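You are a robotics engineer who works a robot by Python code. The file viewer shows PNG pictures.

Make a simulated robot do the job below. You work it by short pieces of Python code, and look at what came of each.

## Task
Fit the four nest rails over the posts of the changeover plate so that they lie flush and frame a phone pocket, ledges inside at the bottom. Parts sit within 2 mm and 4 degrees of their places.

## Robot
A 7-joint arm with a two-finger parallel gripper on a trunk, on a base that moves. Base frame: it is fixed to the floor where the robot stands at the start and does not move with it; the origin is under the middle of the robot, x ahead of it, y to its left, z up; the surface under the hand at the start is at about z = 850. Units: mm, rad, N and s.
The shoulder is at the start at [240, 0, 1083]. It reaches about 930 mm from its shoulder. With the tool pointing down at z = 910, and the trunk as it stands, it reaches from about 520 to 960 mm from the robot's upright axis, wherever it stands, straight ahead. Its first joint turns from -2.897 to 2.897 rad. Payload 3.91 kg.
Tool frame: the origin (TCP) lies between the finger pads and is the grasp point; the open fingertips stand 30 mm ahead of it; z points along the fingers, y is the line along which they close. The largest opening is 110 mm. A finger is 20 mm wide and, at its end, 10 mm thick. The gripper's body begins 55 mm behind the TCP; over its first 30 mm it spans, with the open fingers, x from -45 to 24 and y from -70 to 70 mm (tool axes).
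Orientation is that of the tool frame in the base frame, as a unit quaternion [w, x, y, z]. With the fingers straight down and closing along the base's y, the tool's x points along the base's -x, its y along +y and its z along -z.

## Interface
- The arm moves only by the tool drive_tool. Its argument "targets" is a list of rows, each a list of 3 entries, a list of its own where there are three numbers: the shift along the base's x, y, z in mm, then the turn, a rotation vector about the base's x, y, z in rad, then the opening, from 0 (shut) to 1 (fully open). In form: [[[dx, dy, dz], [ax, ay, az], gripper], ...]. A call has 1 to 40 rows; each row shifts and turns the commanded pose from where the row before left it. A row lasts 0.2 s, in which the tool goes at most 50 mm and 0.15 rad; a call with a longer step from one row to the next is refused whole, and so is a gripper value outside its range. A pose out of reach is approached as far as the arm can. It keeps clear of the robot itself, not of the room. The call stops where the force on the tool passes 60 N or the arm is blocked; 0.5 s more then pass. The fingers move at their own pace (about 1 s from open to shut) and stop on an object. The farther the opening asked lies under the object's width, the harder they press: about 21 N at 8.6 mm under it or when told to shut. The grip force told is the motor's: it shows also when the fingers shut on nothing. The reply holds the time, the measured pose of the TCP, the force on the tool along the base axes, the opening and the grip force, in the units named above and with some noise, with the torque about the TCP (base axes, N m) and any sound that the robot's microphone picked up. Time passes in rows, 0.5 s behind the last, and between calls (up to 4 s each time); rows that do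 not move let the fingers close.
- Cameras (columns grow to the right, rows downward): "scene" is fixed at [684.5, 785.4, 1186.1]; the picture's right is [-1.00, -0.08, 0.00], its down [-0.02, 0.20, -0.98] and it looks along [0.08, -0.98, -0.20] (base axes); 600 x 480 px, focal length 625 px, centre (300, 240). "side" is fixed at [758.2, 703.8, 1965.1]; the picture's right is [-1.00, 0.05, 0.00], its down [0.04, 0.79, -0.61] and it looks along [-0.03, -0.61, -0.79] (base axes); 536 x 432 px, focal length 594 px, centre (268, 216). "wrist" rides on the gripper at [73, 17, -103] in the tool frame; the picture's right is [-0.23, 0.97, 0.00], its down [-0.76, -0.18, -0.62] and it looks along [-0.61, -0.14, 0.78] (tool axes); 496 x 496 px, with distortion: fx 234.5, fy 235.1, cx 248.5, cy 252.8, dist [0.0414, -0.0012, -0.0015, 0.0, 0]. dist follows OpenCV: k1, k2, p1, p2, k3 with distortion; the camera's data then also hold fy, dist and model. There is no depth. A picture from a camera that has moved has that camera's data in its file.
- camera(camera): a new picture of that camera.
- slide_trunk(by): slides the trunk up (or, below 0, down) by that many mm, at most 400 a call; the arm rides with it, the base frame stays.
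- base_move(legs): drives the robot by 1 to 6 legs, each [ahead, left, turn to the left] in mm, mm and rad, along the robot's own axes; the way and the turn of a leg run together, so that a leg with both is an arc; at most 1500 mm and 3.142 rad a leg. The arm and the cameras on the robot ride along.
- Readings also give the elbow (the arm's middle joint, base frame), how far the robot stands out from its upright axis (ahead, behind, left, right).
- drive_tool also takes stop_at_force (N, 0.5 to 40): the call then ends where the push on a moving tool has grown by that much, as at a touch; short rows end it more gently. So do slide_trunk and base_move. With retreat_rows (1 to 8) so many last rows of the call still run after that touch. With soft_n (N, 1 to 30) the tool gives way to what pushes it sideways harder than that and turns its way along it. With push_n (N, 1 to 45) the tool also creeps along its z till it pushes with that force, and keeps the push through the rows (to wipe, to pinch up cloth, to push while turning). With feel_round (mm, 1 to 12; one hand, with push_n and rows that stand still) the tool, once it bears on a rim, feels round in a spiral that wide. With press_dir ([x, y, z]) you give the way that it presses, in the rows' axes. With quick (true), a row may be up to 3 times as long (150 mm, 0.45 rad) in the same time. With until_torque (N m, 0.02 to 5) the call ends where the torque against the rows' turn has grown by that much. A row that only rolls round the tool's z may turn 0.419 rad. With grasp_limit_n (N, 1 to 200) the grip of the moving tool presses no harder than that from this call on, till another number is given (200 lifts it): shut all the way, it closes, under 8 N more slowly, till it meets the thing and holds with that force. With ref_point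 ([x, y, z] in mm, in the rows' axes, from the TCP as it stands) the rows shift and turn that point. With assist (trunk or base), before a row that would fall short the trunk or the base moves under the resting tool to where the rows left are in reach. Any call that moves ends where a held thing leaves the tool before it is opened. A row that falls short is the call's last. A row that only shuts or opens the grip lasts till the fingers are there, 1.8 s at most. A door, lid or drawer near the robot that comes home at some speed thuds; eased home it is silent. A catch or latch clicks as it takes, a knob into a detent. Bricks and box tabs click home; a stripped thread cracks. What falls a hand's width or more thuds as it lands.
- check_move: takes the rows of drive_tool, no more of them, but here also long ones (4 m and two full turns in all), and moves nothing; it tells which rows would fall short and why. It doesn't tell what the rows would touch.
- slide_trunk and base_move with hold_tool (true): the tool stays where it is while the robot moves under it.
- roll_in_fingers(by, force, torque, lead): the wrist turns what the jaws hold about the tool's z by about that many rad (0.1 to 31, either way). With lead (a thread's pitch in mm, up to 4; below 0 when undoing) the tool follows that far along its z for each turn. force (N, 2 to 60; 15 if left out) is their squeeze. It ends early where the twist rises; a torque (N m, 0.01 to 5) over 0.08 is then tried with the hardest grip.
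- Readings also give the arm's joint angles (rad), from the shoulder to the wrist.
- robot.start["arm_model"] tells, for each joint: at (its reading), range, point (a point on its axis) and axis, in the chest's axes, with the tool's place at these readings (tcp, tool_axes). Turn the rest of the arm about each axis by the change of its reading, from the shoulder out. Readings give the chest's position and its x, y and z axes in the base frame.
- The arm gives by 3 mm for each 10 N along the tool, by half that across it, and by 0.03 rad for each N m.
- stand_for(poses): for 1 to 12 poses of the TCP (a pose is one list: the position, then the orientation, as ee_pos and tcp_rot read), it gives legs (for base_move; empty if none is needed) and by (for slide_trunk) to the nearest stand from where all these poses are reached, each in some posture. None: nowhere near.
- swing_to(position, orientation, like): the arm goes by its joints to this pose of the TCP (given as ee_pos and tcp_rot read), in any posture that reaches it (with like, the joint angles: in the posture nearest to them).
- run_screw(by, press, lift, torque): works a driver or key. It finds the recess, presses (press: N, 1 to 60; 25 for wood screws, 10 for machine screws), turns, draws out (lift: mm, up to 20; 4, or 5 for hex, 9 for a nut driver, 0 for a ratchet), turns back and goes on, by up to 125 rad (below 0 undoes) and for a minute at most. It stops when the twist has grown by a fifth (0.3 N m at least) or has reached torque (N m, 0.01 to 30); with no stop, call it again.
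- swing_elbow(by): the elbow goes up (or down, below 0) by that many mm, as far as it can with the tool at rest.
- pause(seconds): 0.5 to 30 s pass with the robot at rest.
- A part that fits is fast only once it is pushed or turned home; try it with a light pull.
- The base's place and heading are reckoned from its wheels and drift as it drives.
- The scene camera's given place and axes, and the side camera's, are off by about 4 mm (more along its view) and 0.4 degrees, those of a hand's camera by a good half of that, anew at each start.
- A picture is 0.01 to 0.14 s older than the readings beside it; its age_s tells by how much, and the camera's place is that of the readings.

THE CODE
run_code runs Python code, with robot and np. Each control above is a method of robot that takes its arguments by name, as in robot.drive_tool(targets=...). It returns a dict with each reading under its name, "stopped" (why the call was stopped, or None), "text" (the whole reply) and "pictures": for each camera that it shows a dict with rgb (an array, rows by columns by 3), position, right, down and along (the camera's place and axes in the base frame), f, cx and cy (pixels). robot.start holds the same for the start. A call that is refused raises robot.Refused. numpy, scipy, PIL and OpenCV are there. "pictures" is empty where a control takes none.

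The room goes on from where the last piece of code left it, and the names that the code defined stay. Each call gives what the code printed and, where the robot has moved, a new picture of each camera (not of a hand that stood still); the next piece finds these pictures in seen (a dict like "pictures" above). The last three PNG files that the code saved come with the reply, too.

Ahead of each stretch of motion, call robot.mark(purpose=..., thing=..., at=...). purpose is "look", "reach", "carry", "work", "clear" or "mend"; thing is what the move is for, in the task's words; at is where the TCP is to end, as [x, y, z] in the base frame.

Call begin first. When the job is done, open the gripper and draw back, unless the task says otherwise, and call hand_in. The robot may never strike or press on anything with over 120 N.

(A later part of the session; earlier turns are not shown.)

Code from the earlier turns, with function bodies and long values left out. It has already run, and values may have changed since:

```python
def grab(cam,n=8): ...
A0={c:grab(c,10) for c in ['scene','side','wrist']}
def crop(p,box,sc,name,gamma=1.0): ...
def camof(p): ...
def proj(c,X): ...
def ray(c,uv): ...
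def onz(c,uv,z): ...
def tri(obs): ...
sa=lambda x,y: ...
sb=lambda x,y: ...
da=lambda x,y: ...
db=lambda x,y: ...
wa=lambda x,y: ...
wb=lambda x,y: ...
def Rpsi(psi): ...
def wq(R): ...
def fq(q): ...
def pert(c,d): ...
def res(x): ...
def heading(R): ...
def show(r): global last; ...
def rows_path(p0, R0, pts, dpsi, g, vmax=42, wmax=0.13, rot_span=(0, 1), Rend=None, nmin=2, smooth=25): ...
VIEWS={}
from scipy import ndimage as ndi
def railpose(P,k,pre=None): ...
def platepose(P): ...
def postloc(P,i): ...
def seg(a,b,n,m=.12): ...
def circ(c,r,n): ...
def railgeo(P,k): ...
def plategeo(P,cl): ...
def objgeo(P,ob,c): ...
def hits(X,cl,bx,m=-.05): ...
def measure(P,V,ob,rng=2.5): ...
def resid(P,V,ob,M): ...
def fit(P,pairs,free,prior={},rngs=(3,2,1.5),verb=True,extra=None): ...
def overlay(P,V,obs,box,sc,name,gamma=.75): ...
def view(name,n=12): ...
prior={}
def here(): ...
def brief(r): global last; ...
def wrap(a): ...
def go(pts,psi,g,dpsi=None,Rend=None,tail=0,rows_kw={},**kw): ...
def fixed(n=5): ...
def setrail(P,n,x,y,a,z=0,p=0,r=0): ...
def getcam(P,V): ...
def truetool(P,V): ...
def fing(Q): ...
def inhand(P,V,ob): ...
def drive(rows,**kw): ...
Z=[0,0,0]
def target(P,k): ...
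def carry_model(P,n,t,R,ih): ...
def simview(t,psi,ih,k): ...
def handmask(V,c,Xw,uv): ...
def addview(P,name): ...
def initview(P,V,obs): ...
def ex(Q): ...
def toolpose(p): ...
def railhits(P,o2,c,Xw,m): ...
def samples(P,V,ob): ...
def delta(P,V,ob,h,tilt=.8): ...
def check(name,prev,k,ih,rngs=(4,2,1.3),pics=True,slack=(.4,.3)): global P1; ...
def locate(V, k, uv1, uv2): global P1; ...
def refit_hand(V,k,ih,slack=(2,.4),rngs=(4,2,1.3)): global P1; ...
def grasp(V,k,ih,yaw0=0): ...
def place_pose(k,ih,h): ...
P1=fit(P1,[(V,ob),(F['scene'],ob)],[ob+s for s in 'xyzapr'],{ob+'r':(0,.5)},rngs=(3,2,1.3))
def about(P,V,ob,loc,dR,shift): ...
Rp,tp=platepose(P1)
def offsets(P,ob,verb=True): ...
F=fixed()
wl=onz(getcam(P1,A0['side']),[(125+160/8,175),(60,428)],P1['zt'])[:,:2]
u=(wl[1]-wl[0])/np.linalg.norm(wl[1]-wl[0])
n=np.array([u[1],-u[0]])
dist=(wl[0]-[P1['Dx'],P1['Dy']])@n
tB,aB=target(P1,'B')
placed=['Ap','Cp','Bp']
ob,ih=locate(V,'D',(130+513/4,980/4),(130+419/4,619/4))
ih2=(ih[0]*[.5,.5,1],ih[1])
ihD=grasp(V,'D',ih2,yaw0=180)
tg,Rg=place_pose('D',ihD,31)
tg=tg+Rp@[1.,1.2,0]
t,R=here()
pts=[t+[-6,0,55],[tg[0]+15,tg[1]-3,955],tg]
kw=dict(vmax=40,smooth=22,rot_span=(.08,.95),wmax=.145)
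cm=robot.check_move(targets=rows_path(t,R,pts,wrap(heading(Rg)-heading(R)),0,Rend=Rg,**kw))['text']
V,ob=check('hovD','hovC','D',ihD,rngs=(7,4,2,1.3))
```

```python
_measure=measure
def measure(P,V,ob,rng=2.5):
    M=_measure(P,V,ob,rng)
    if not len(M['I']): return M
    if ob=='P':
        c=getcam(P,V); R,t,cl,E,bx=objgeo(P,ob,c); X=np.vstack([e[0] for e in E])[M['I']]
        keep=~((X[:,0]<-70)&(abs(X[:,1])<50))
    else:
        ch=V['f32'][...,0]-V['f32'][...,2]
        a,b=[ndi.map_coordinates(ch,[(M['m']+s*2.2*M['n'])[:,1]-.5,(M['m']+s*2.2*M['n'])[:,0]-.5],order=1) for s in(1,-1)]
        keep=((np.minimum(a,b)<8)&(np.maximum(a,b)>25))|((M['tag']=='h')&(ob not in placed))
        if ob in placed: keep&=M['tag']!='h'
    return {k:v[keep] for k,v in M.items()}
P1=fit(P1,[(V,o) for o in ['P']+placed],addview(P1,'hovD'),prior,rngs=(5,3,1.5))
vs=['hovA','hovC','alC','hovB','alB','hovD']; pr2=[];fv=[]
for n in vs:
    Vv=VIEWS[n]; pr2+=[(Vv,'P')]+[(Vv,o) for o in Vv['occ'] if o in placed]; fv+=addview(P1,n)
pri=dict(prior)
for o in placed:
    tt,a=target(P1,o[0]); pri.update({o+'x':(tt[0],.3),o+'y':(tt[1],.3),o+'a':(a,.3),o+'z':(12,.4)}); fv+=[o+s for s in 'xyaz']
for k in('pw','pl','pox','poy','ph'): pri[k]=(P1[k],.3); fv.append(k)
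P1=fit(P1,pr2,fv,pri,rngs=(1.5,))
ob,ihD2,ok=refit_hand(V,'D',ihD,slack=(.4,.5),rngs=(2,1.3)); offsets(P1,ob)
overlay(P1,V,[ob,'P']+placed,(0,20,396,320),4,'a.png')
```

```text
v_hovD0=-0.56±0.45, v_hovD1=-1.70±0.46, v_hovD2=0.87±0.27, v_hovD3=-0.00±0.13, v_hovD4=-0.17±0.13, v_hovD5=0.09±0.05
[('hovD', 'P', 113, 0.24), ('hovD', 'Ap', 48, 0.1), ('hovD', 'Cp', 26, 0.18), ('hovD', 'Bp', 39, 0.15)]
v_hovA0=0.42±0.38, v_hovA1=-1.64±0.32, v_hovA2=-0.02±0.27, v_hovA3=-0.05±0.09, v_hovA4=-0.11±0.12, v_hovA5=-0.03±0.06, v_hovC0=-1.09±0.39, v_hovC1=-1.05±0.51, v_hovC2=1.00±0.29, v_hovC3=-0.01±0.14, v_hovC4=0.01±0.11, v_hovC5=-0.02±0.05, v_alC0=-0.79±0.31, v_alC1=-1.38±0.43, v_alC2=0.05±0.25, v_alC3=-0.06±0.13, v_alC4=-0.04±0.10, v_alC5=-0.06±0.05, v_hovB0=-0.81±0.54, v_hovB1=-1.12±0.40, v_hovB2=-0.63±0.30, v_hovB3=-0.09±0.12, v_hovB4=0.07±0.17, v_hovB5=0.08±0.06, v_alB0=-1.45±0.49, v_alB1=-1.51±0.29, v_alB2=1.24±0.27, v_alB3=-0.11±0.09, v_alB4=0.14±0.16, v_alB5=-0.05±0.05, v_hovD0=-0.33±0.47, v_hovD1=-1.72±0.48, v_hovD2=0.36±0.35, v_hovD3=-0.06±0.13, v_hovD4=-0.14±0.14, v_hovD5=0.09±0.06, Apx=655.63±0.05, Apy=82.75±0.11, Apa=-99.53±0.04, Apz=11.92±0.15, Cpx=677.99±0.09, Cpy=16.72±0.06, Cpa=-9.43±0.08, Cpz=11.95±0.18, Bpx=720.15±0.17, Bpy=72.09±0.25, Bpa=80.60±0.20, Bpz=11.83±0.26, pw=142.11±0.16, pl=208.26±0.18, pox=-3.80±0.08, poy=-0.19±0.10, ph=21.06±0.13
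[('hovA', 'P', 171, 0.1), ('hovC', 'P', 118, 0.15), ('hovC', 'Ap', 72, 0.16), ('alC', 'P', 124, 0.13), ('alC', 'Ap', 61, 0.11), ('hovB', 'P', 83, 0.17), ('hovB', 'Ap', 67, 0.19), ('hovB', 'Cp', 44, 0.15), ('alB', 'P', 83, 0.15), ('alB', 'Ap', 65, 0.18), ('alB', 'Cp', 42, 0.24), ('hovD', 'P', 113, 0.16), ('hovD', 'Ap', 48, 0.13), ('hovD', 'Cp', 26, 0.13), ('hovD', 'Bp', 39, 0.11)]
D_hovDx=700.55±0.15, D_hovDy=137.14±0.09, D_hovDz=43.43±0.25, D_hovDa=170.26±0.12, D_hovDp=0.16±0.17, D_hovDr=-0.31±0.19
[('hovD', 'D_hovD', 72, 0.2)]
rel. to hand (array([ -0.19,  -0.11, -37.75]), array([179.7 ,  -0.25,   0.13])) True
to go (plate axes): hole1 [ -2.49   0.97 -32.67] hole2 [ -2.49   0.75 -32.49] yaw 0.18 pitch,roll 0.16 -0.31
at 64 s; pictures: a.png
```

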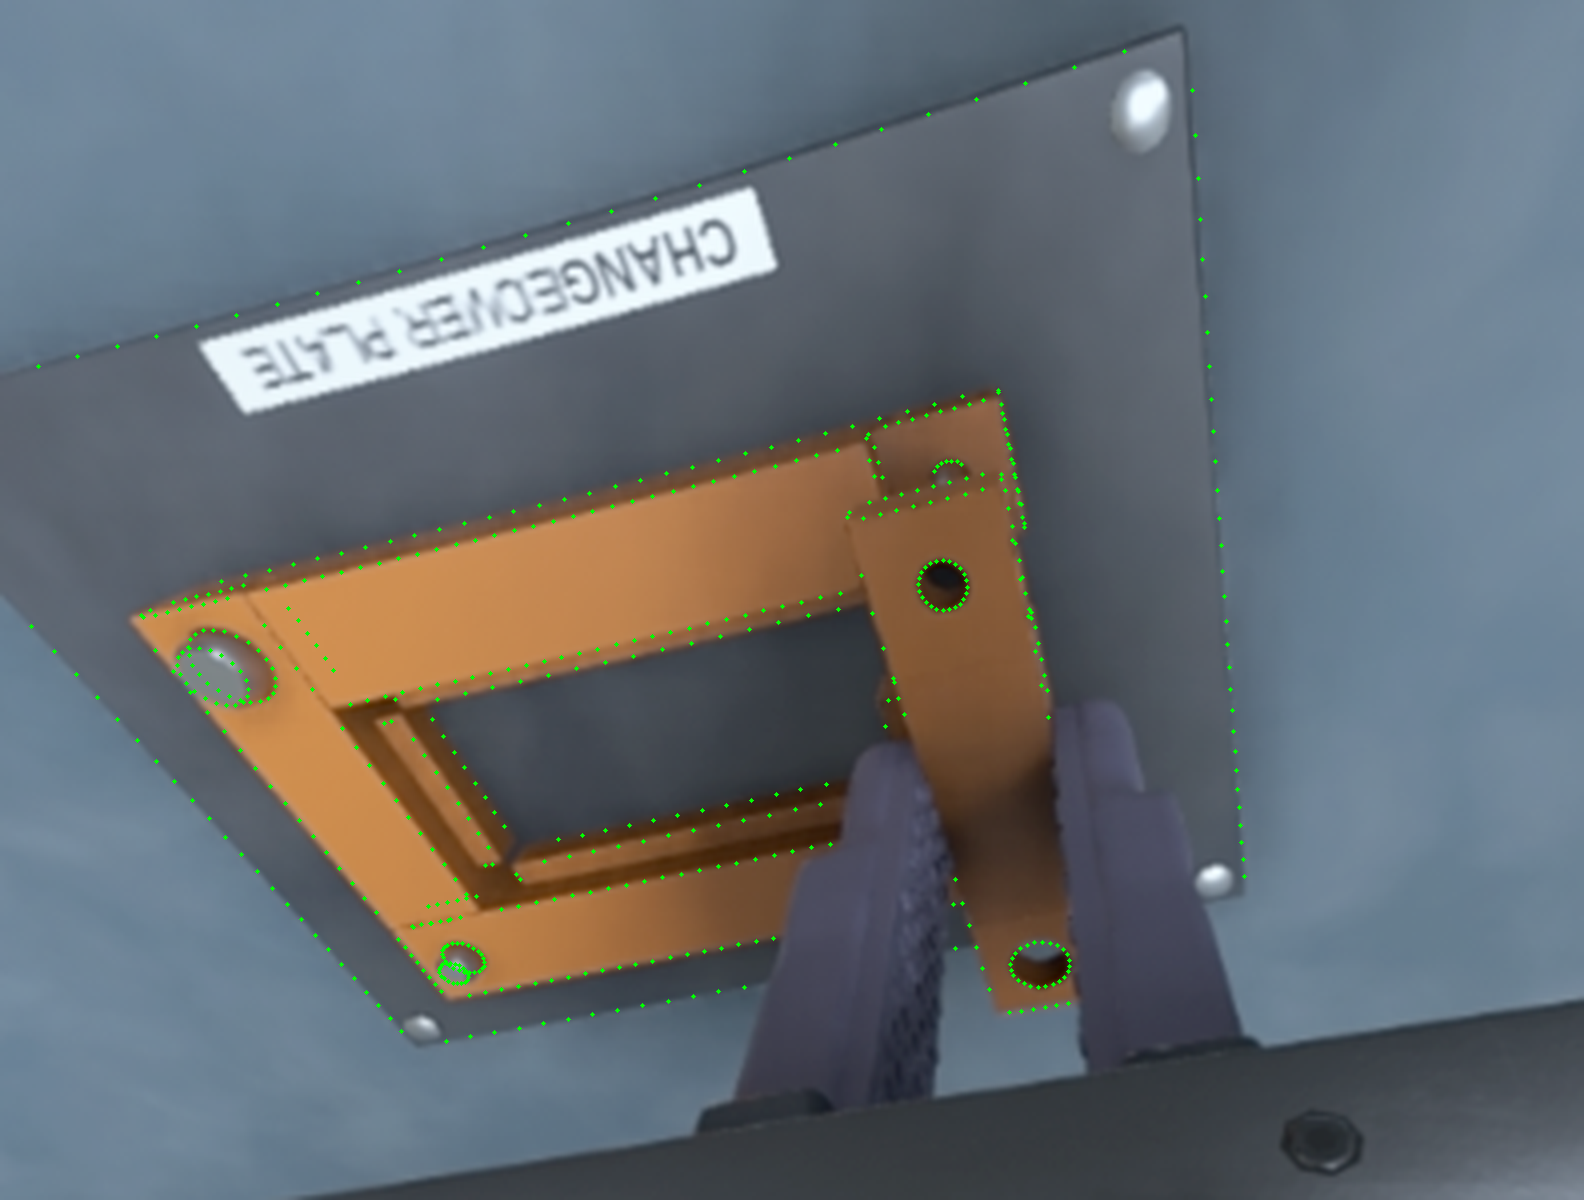

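```python
def check(name,prev,k,ih,rngs=(5,2.5,1.3),slack=(.4,.5)):
    global P1
    V=view(name); ks=addview(P1,name); ob=k+'_'+name
    for j in range(6): P1[ks[j]]=P1[f'v_{prev}{j}']
    pr=dict(prior); pr.update({ks[j]:(P1[ks[j]],1. if j<3 else .1) for j in range(6)})
    V['occ']=[ob]+placed; t,R=truetool(P1,V); carry_model(P1,ob,t,R,ih)
    for rg in rngs:
        P1=fit(P1,[(V,o) for o in ['P']+placed],ks,pr,rngs=(rg,),verb=rg==rngs[-1]); t,R=truetool(P1,V); carry_model(P1,ob,t,R,ih)
    def ex2(Q):
        a=inhand(Q,V,ob); return np.r_[(a[0]-ih[0])/slack[0],wrap(a[1]-ih[1])/slack[1]]
    P1=fit(P1,[(V,ob)],[ob+s for s in 'xyzapr'],{},rngs=(2.5,1.3),extra=ex2)
    print('in hand',inhand(P1,V,ob)); offsets(P1,ob)
    overlay(P1,V,[ob,'P'],(0,10,340,300),4,'a.png')
    return V,ob
ihD=ihD2
e=Rp@[-2.1,1.4,0]
r=drive([[e*.6+[0,0,-4.8],[0,0,.0012],0],[e*.4+[0,0,-4.8],[0,0,.0008],0],[[0,0,-2.8],Z,0]],stop_at_force=4)
V,ob=check('alD','hovD','D',ihD)
```

```text
t: 64.6 | ee_pos: [698.5, 140.9, 918.9] | force: [-0.2, -0.1, -0.8] | ft_torque: [-0.02, -0.02, 0.01] | grip_width: 19.1 | finger_force: 21.1 | joint angles: [-1.391, 1.6, 1.473, 2.105, 1.504, 1.642, 2.592] | elbow: [404.1, 349.2, 1096.5] | joints allow a turn about the tool's z of: [0.349, -5.585]
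alD tool [698.15 142.23 919.41] heading -9.33 z axis [4.56 7.28]
v_alD0=-1.15±0.24, v_alD1=-2.15±0.27, v_alD2=-0.02±0.17, v_alD3=-0.07±0.07, v_alD4=-0.13±0.08, v_alD5=0.03±0.04
[('alD', 'P', 116, 0.18), ('alD', 'Ap', 46, 0.1), ('alD', 'Cp', 24, 0.14), ('alD', 'Bp', 36, 0.17)]
D_alDx=697.29±0.20, D_alDy=140.08±0.11, D_alDz=30.67±0.29, D_alDa=170.32±0.12, D_alDp=-0.12±0.26, D_alDr=-0.27±0.40
[('alD', 'D_alD', 70, 0.18)]
in hand (array([ -0.23,  -0.12, -37.75]), array([179.62,  -0.45,   0.13]))
to go (plate axes): hole1 [  1.21  -1.43 -19.75] hole2 [  1.21  -1.58 -19.89] yaw 0.13 pitch,roll -0.12 -0.27
at 65 s; pictures: scene, wrist, side, a.png
```

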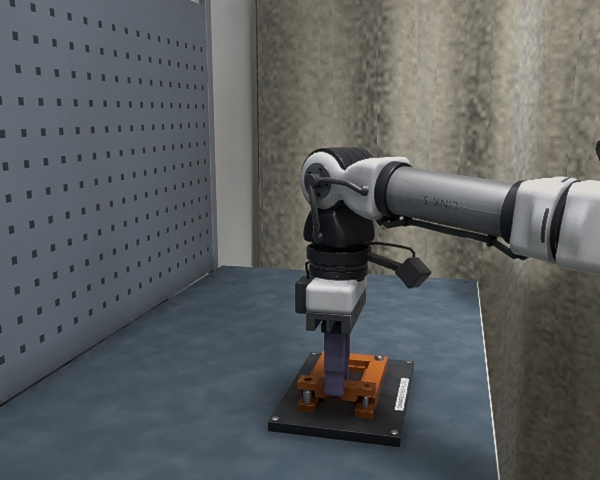

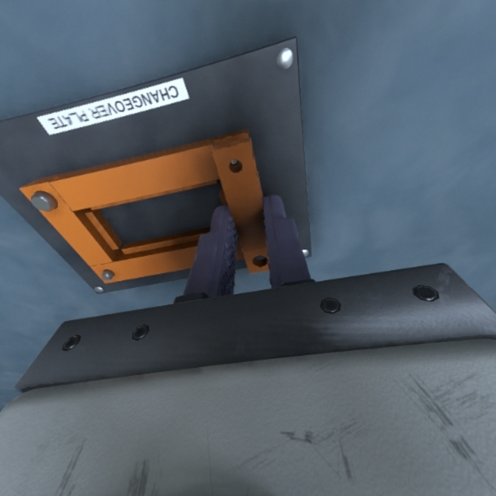

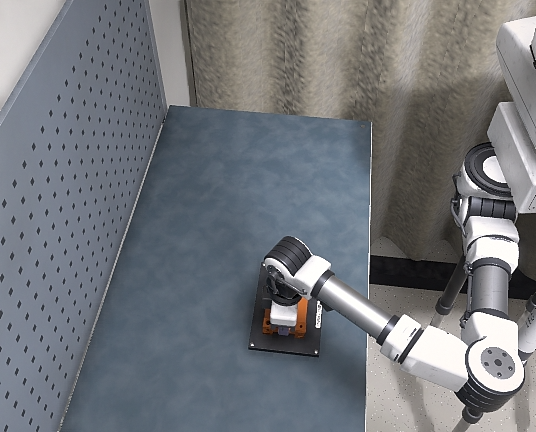

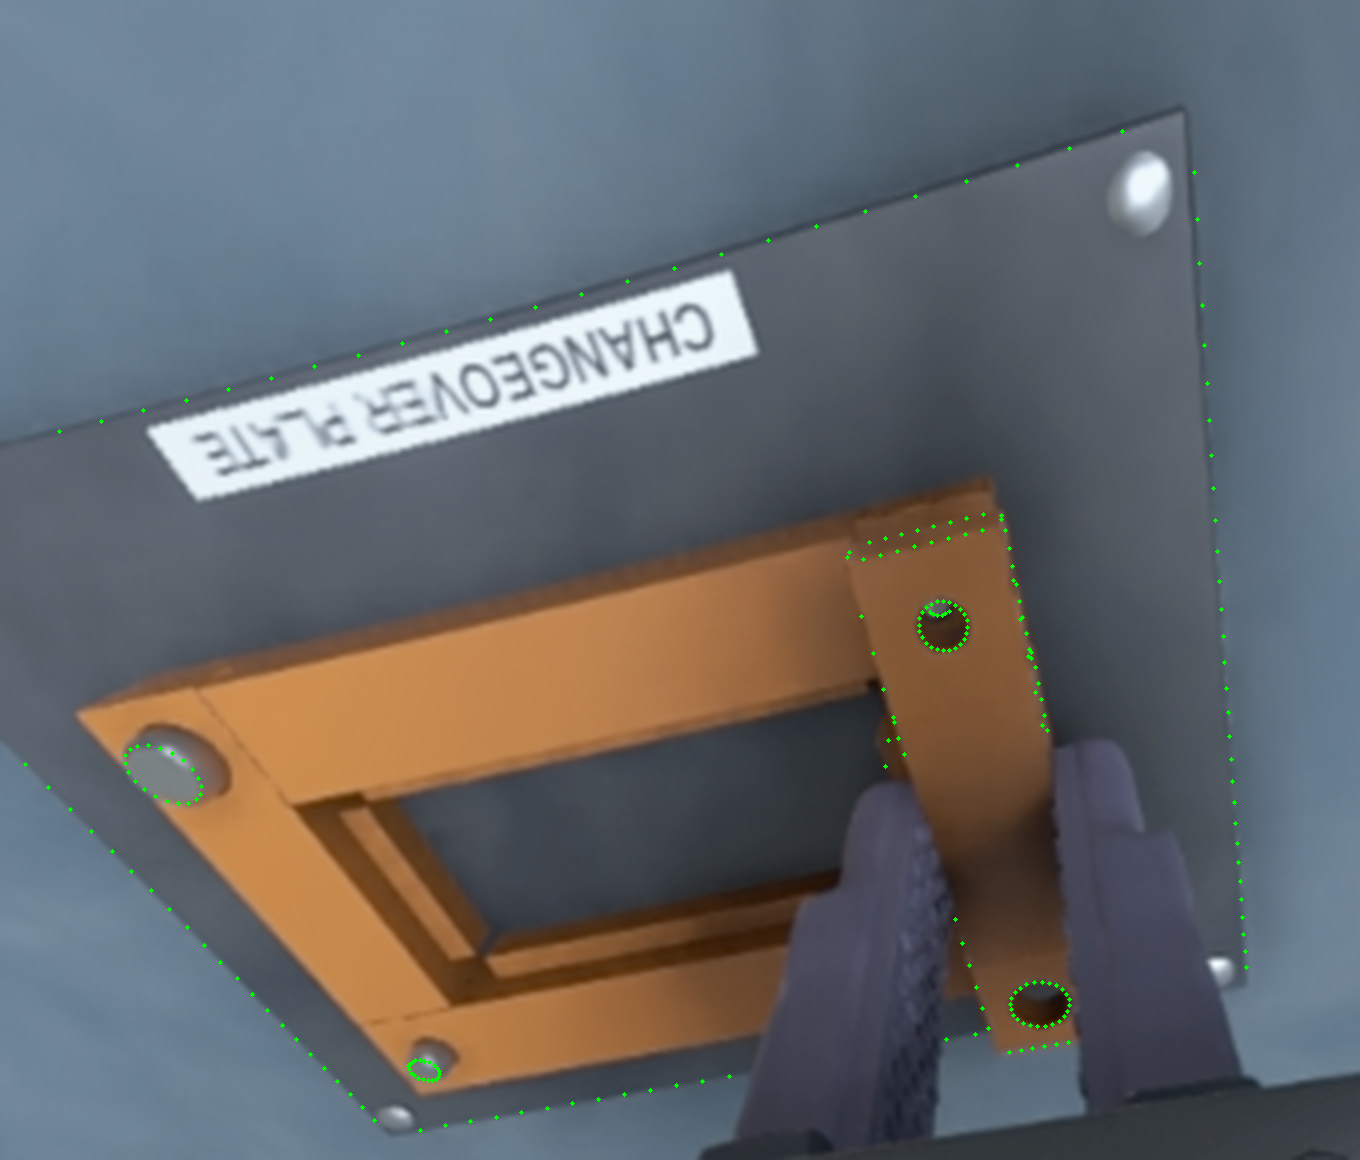

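```python
e=Rp@[.55,-.5,0]
r=drive([[e*.2+[0,0,-2.6],Z,0],[e*.8+[0,0,-2.0],Z,0]],stop_at_force=3.5)
V,ob=check('alD2','alD','D',ihD); overlay(P1,V,[ob,'P'],(180,115,310,285),7,'b.png')
```

```text
t: 65.6 | ee_pos: [699.2, 141.0, 914.6] | force: [0.0, -0.5, -0.6] | ft_torque: [0.02, -0.02, -0.01] | grip_width: 19.1 | finger_force: 21.3 | joint angles: [-1.389, 1.595, 1.482, 2.105, 1.515, 1.635, 2.59] | elbow: [403.9, 351.0, 1093.8] | joints allow a turn about the tool's z of: [0.349, -5.585]
alD2 tool [698.1  140.73 914.75] heading -9.38 z axis [5.26 7.68]
v_alD20=-0.81±0.24, v_alD21=-1.79±0.26, v_alD22=0.67±0.16, v_alD23=-0.08±0.07, v_alD24=-0.15±0.08, v_alD25=0.01±0.04
[('alD2', 'P', 116, 0.16), ('alD2', 'Ap', 47, 0.08), ('alD2', 'Cp', 24, 0.2), ('alD2', 'Bp', 36, 0.16)]
D_alD2x=697.65±0.20, D_alD2y=138.92±0.11, D_alD2z=26.68±0.30, D_alD2a=170.19±0.12, D_alD2p=-0.03±0.26, D_alD2r=-0.21±0.40
[('alD2', 'D_alD2', 70, 0.17)]
in hand (array([ -0.23,  -0.11, -37.78]), array([179.55,  -0.41,   0.22]))
to go (plate axes): hole1 [  0.66  -0.28 -15.81] hole2 [  0.66  -0.57 -15.84] yaw 0.26 pitch,roll -0.03 -0.21
at 66 s; pictures: scene, wrist, side, a.png, b.png
```

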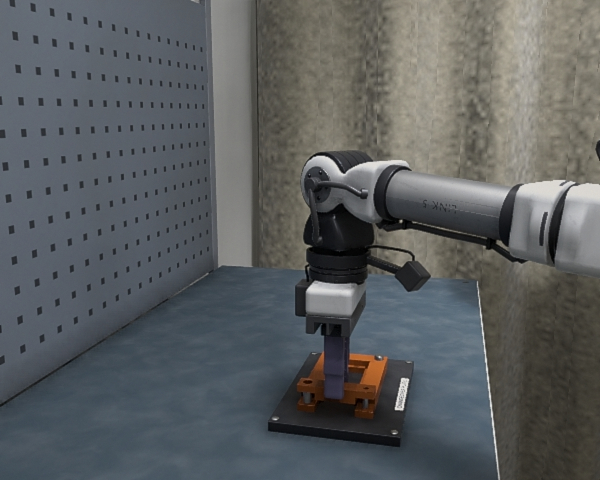

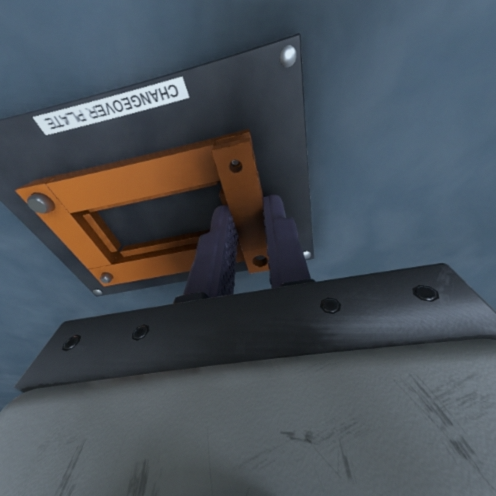

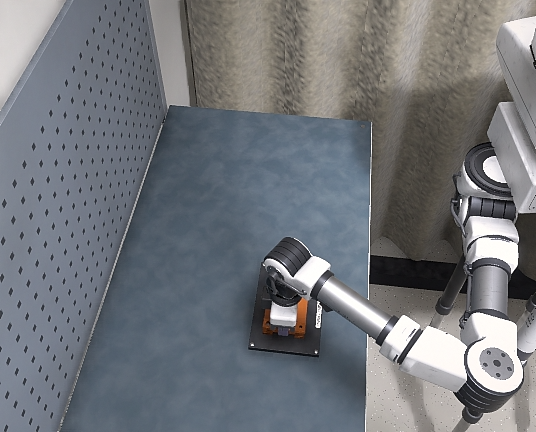

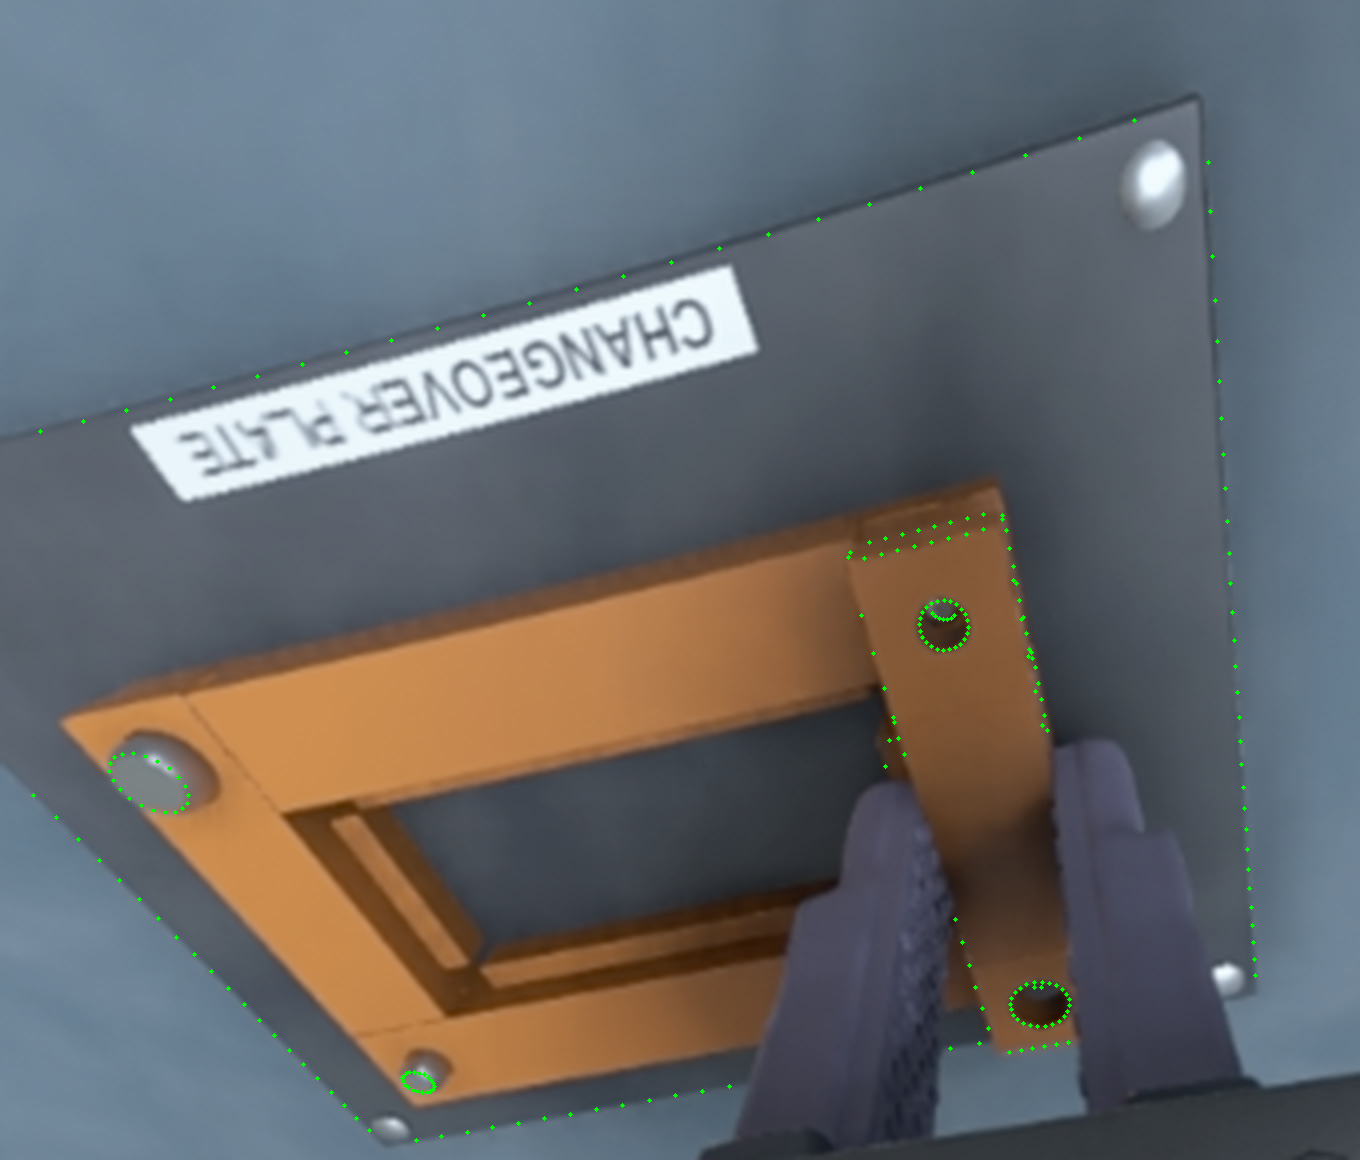

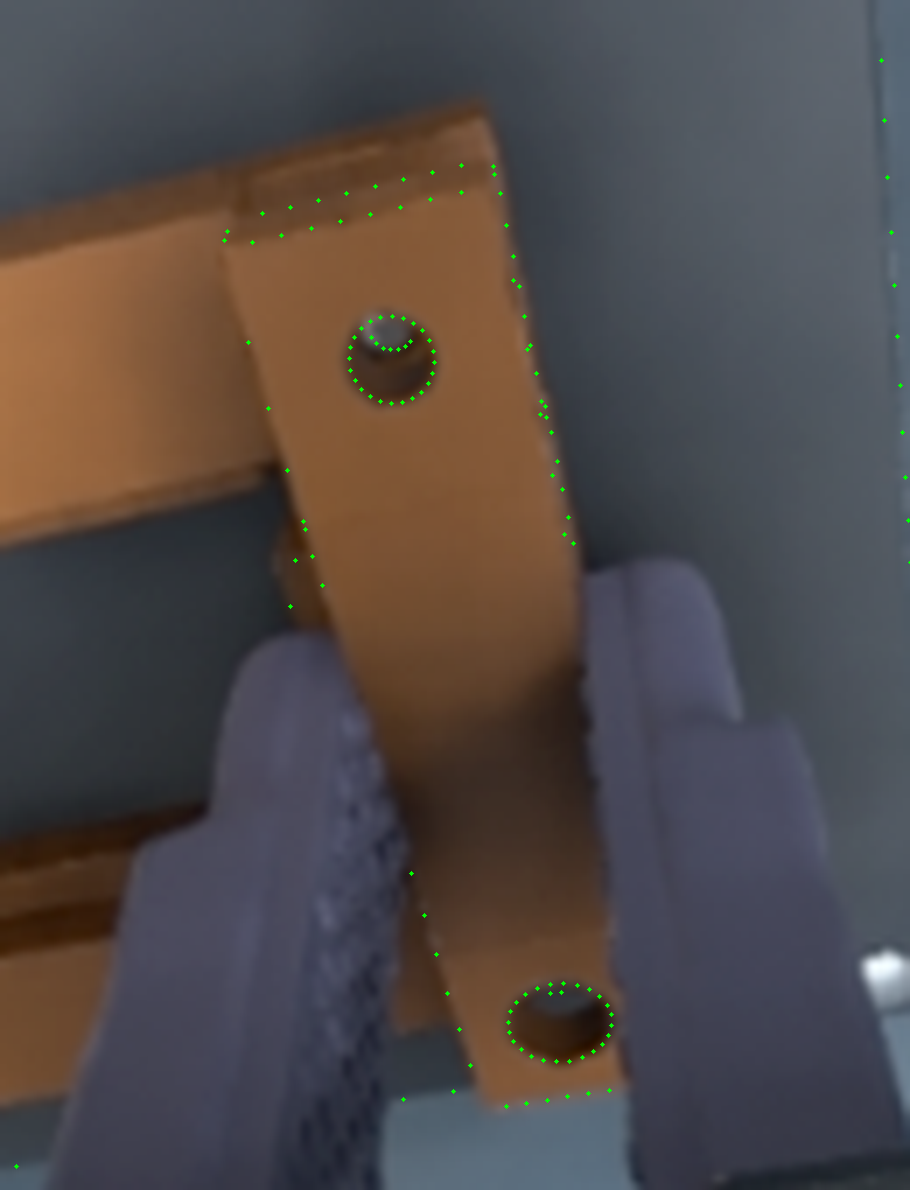

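```python
Fo=F; F2=fixed()
for nm,im in(('at press',Fo['scene']['f32']),('now',F2['scene']['f32'])):
    ch=im[406:410,292:320,0]-im[406:410,292:320,2]; print(nm,ch.mean(0).round(0))
robot.mark(purpose='work',thing='last short nest rail',at=[698.5,140,900])
e=Rp@[.45,0,0]
r=drive([[e+[0,0,-1.2],[0,0,.003],0],[[0,0,-2.0],Z,0],[[0,0,-1.8],Z,0]],stop_at_force=4.5)
V,ob=check('alD3','alD2','D',ihD); overlay(P1,V,[ob,'P'],(180,115,310,285),7,'a.png')
F2=fixed(); crop(F2['scene'],(285,370,390,425),12,'b.png',.6)
```

```text
at press [-4. -4. -3.  2. 17. 37. 51. 55. 56. 56. 57. 57. 57. 58. 59. 60. 61. 62. 63. 65. 64. 57. 44. 26. 12.  3. -1. -2.]
now [-1. -1. -0.  2. 11. 25. 36. 41. 41. 42. 42. 42. 42. 43. 43. 45. 45. 45. 45. 45. 43. 40. 34. 24. 14.  8.  4.  3.]
t: 67.0 | ee_pos: [698.4, 140.2, 910.5] | force: [-1.0, -0.1, -0.4] | ft_torque: [-0.05, 0.03, 0.01] | grip_width: 19.1 | finger_force: 21.3 | joint angles: [-1.388, 1.592, 1.489, 2.105, 1.522, 1.632, 2.588] | elbow: [407.0, 348.1, 1089.4] | joints allow a turn about the tool's z of: [0.349, -5.585] | stopped in row 3: the force on the tool changed by as much as was asked; the commanded pose now lies on the row's line, as far along as the tool got
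alD3 tool [698.7  140.07 911.  ] heading -9.31 z axis [5.93 7.43]
v_alD30=-0.67±0.23, v_alD31=-1.58±0.23, v_alD32=0.37±0.15, v_alD33=-0.12±0.07, v_alD34=-0.13±0.08, v_alD35=0.00±0.04
[('alD3', 'P', 117, 0.17), ('alD3', 'Ap', 46, 0.08), ('alD3', 'Cp', 24, 0.24), ('alD3', 'Bp', 35, 0.16)]
D_alD3x=698.36±0.20, D_alD3y=138.39±0.12, D_alD3z=22.66±0.30, D_alD3a=170.19±0.12, D_alD3p=-0.02±0.27, D_alD3r=-0.22±0.40
[('alD3', 'D_alD3', 69, 0.17)]
in hand (array([ -0.24,  -0.09, -37.75]), array([179.5 ,  -0.44,   0.16]))
to go (plate axes): hole1 [ -0.13   0.13 -11.79] hole2 [ -0.13  -0.16 -11.82] yaw 0.26 pitch,roll -0.02 -0.22
at 67 s; pictures: scene, wrist, side, a.png, b.png
```

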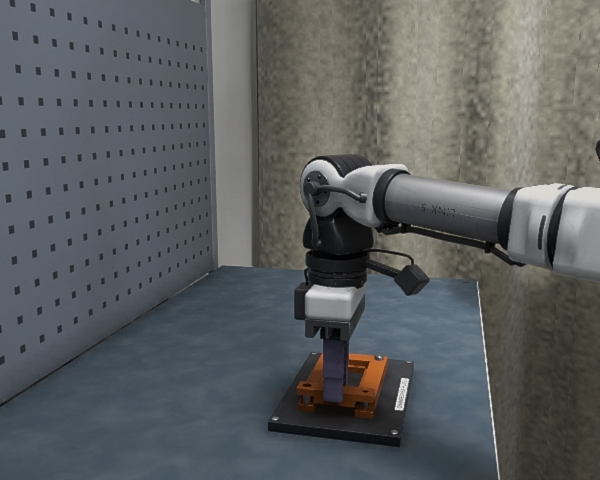

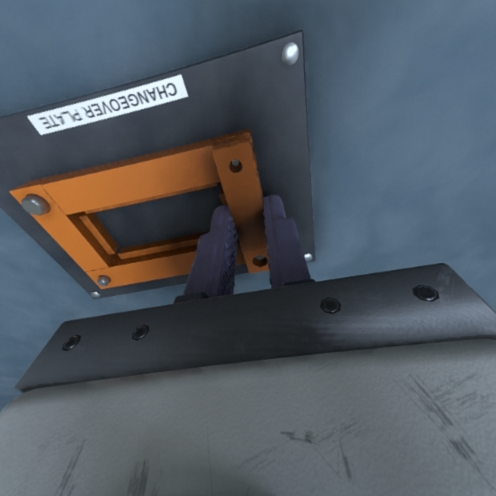

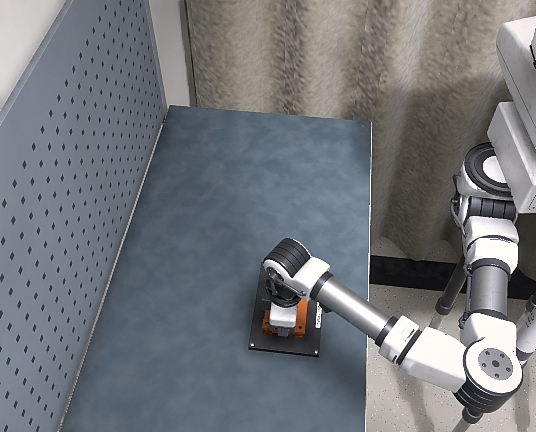

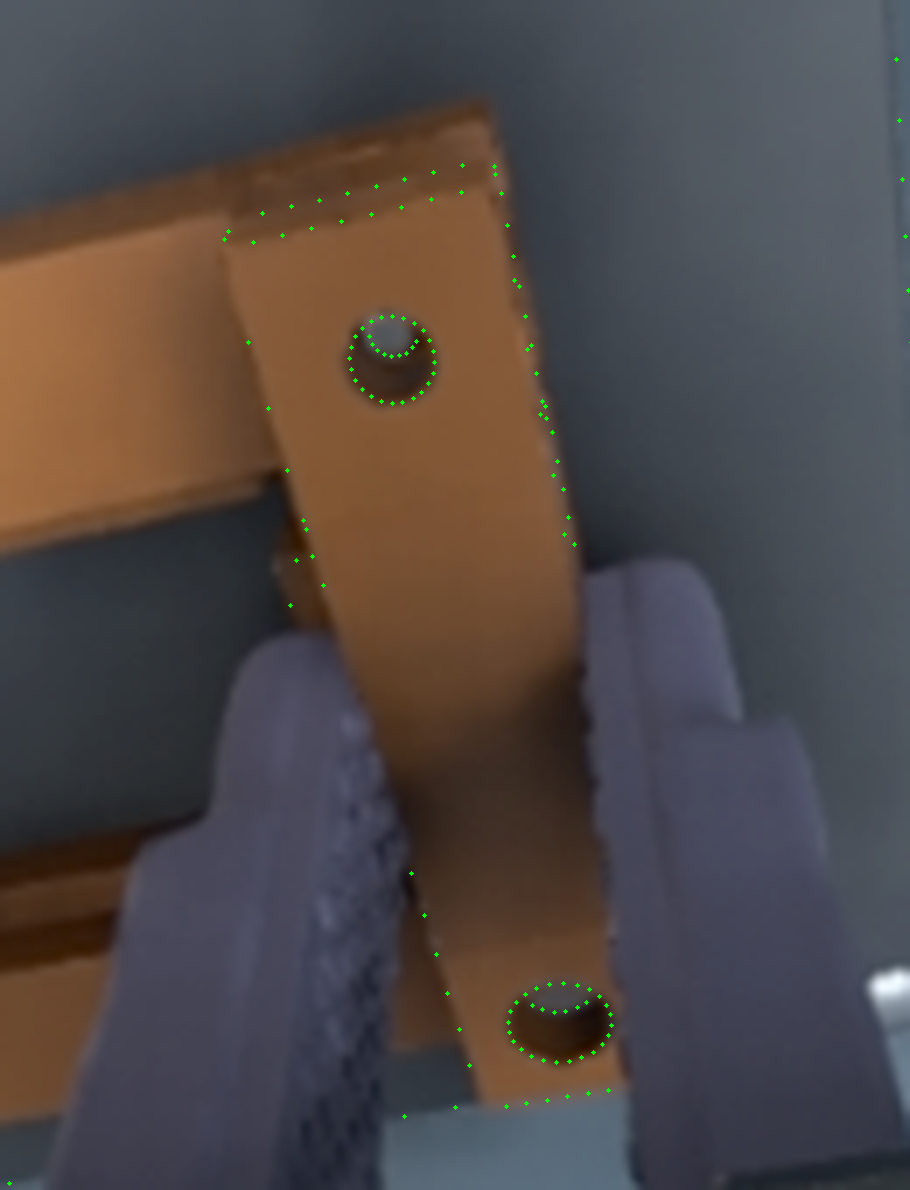

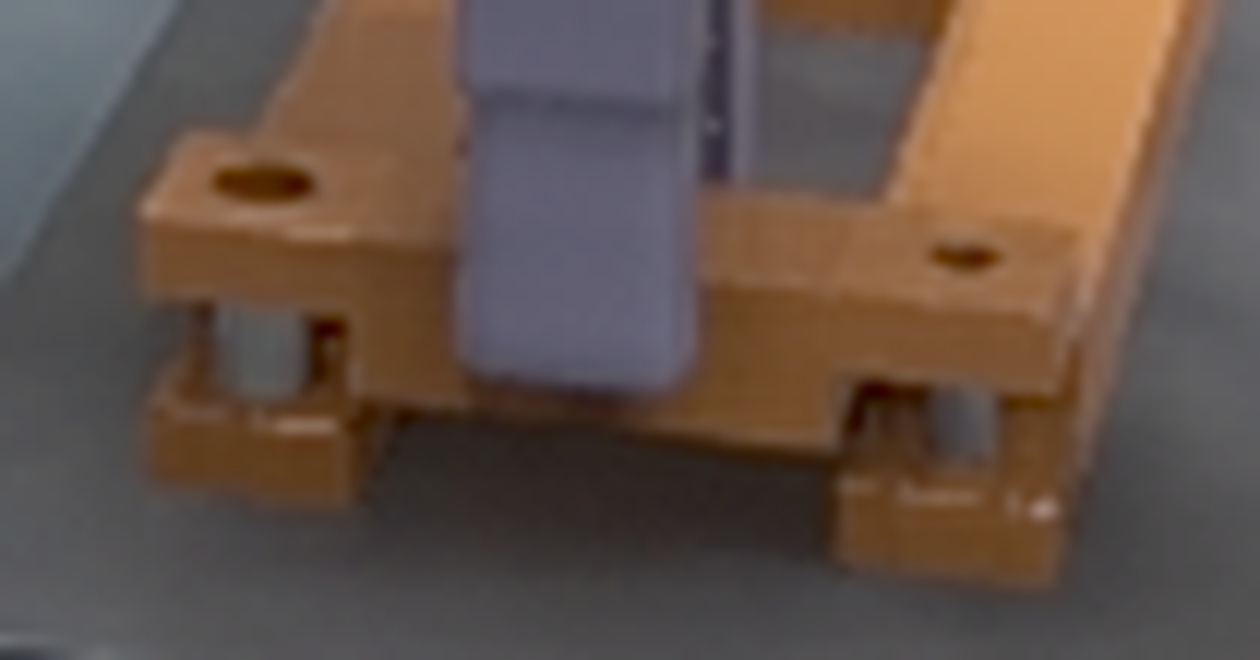

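```python
e=Rp@[-.15,.1,0]
r=drive([[e+[0,0,-1.5],Z,0],[[0,0,-1.8],Z,0],[[0,0,-1.8],Z,0]],stop_at_force=7)
V,ob=check('alD4','alD3','D',ihD,slack=(.4,.8))
h=P1[ob+'z']-P1['th']
if not r['stopped'] and h+33*abs(np.radians(P1[ob+'p']))<8.2:
    rem=h-1.1+2.8
    r=drive([[[0,0,-rem*.45],Z,0],[[0,0,-rem*.35],Z,0],[[0,0,-rem*.2],Z,0]],stop_at_force=15)
    V,ob=check('inD','alD4','D',ihD,slack=(.4,.8))
F2=fixed(); crop(F2['scene'],(285,370,390,425),12,'b.png',.6)
```

```text
t: 67.9 | ee_pos: [699.3, 139.8, 908.2] | force: [-3.4, 0.3, 4.6] | ft_torque: [-0.08, 0.04, 0.02] | grip_width: 19.1 | finger_force: 20.5 | joint angles: [-1.386, 1.587, 1.497, 2.103, 1.527, 1.628, 2.59] | elbow: [403.7, 348.0, 1091.7] | joints allow a turn about the tool's z of: [0.349, -5.585]
alD4 tool [699.56 139.01 907.56] heading -9.37 z axis [3.92 7.51]
v_alD40=-1.30±0.22, v_alD41=-0.45±0.19, v_alD42=0.77±0.14, v_alD43=-0.15±0.06, v_alD44=-0.10±0.07, v_alD45=0.00±0.04
[('alD4', 'P', 125, 0.17), ('alD4', 'Ap', 45, 0.11), ('alD4', 'Cp', 24, 0.21), ('alD4', 'Bp', 38, 0.18)]
D_alD4x=698.40±0.21, D_alD4y=138.36±0.14, D_alD4z=19.68±0.32, D_alD4a=170.23±0.15, D_alD4p=-0.01±0.30, D_alD4r=-0.06±0.51
[('alD4', 'D_alD4', 68, 0.26)]
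in hand (array([ -0.26,  -0.11, -37.68]), array([179.6 ,  -0.28,   0.27]))
to go (plate axes): hole1 [-0.17  0.14 -8.82] hole2 [-0.17 -0.12 -8.83] yaw 0.22 pitch,roll -0.01 -0.06
at 68 s; pictures: scene, wrist, side, a.png, b.png
```

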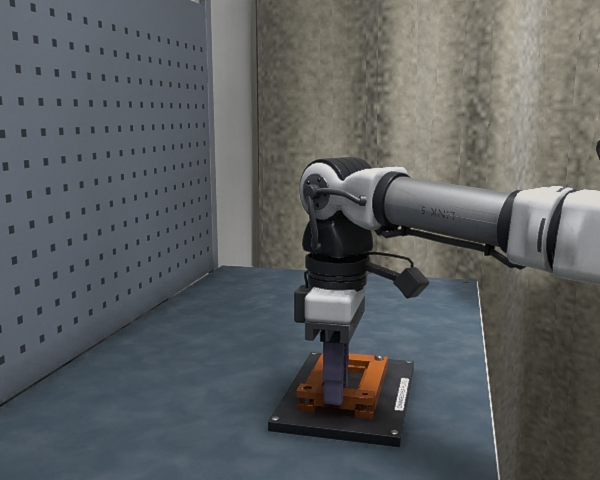

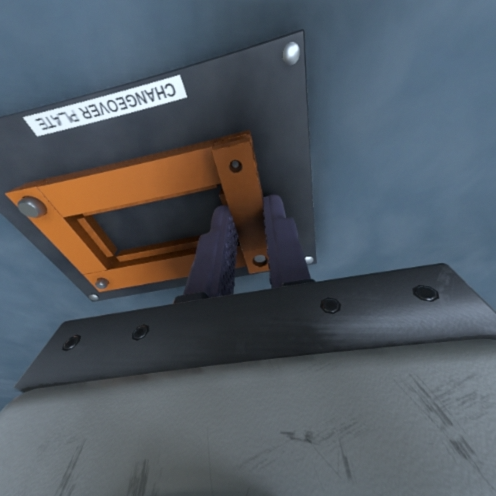

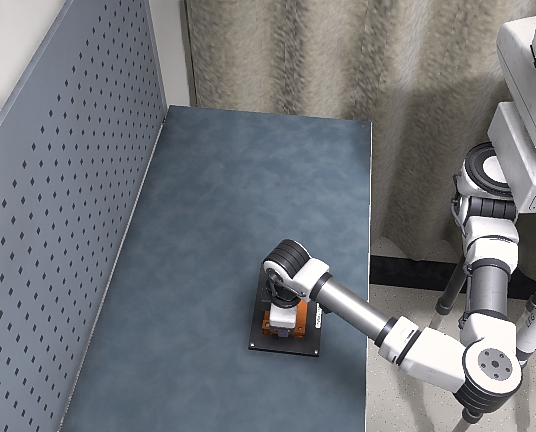

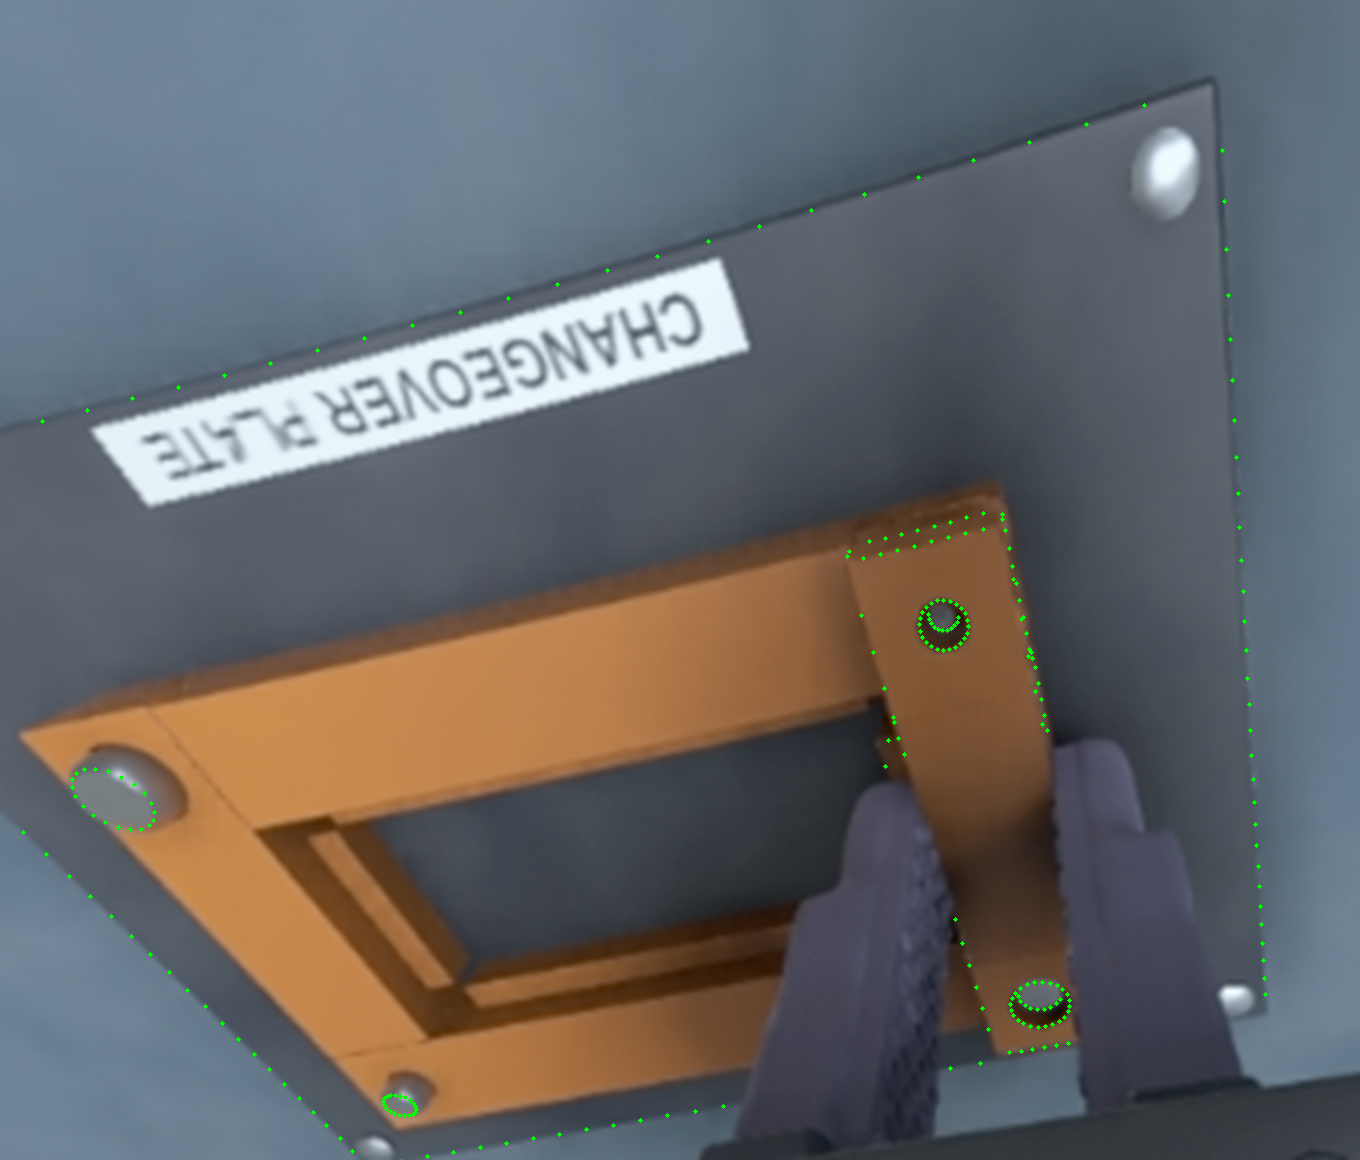

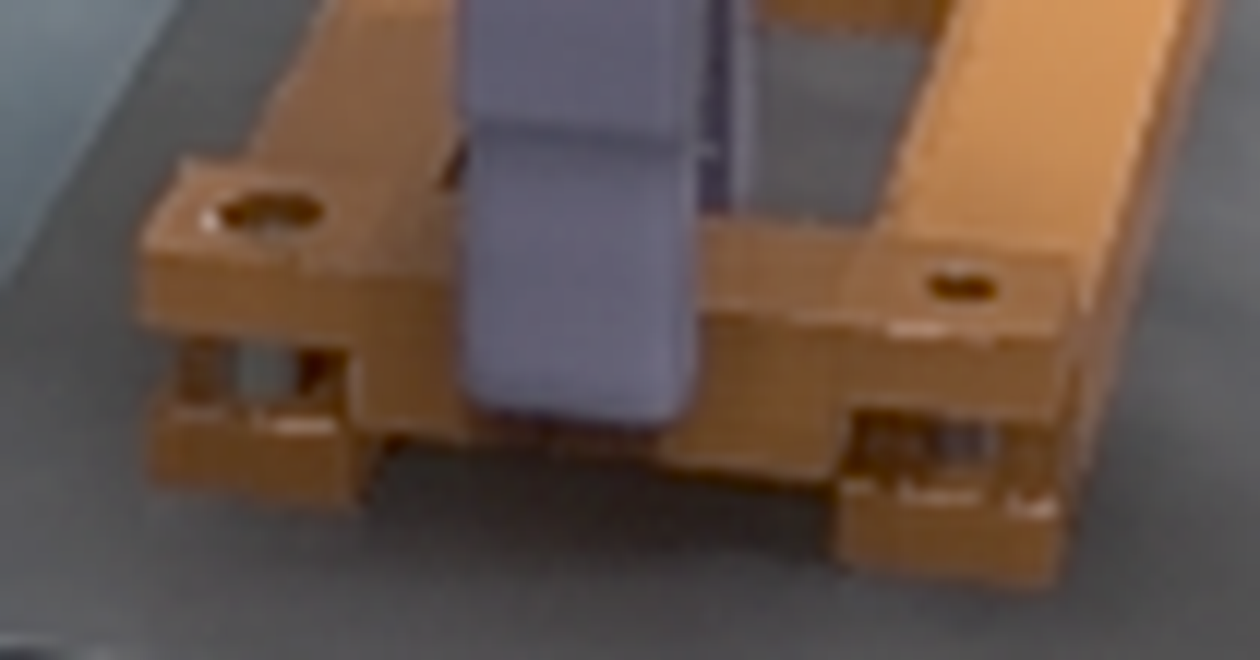

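```python
e=Rp@[-.8,.8,0]
r=drive([[e*.5+[0,0,.2],Z,0],[e*.5,Z,0]])
V,ob=check('alD5','alD4','D',ihD,slack=(.4,.8))
F2=fixed(); crop(F2['scene'],(285,370,390,425),12,'a.png',.6)
```

```text
t: 68.6 | ee_pos: [699.1, 139.9, 908.1] | force: [0.5, -2.7, 2.5] | ft_torque: [-0.11, -0.06, 0.02] | grip_width: 19.1 | finger_force: 20.6 | joint angles: [-1.391, 1.587, 1.496, 2.107, 1.527, 1.625, 2.59] | elbow: [403.7, 347.9, 1088.7] | joints allow a turn about the tool's z of: [0.349, -5.585]
alD5 tool [699.05 140.23 907.96] heading -9.43 z axis [8.   3.48]
v_alD50=-0.86±0.22, v_alD51=-1.39±0.19, v_alD52=0.16±0.14, v_alD53=-0.16±0.06, v_alD54=-0.09±0.07, v_alD55=0.04±0.04
[('alD5', 'P', 122, 0.18), ('alD5', 'Ap', 46, 0.1), ('alD5', 'Cp', 24, 0.25), ('alD5', 'Bp', 37, 0.17)]
D_alD5x=698.45±0.21, D_alD5y=138.45±0.15, D_alD5z=19.47±0.32, D_alD5a=170.29±0.15, D_alD5p=0.30±0.30, D_alD5r=0.17±0.54
[('alD5', 'D_alD5', 68, 0.28)]
in hand (array([ -0.28,  -0.12, -37.68]), array([179.68,  -0.24,   0.29]))
to go (plate axes): hole1 [-0.2   0.01 -8.79] hole2 [-0.2  -0.18 -8.45] yaw 0.16 pitch,roll 0.3 0.17
at 69 s; pictures: scene, wrist, side, a.png
```

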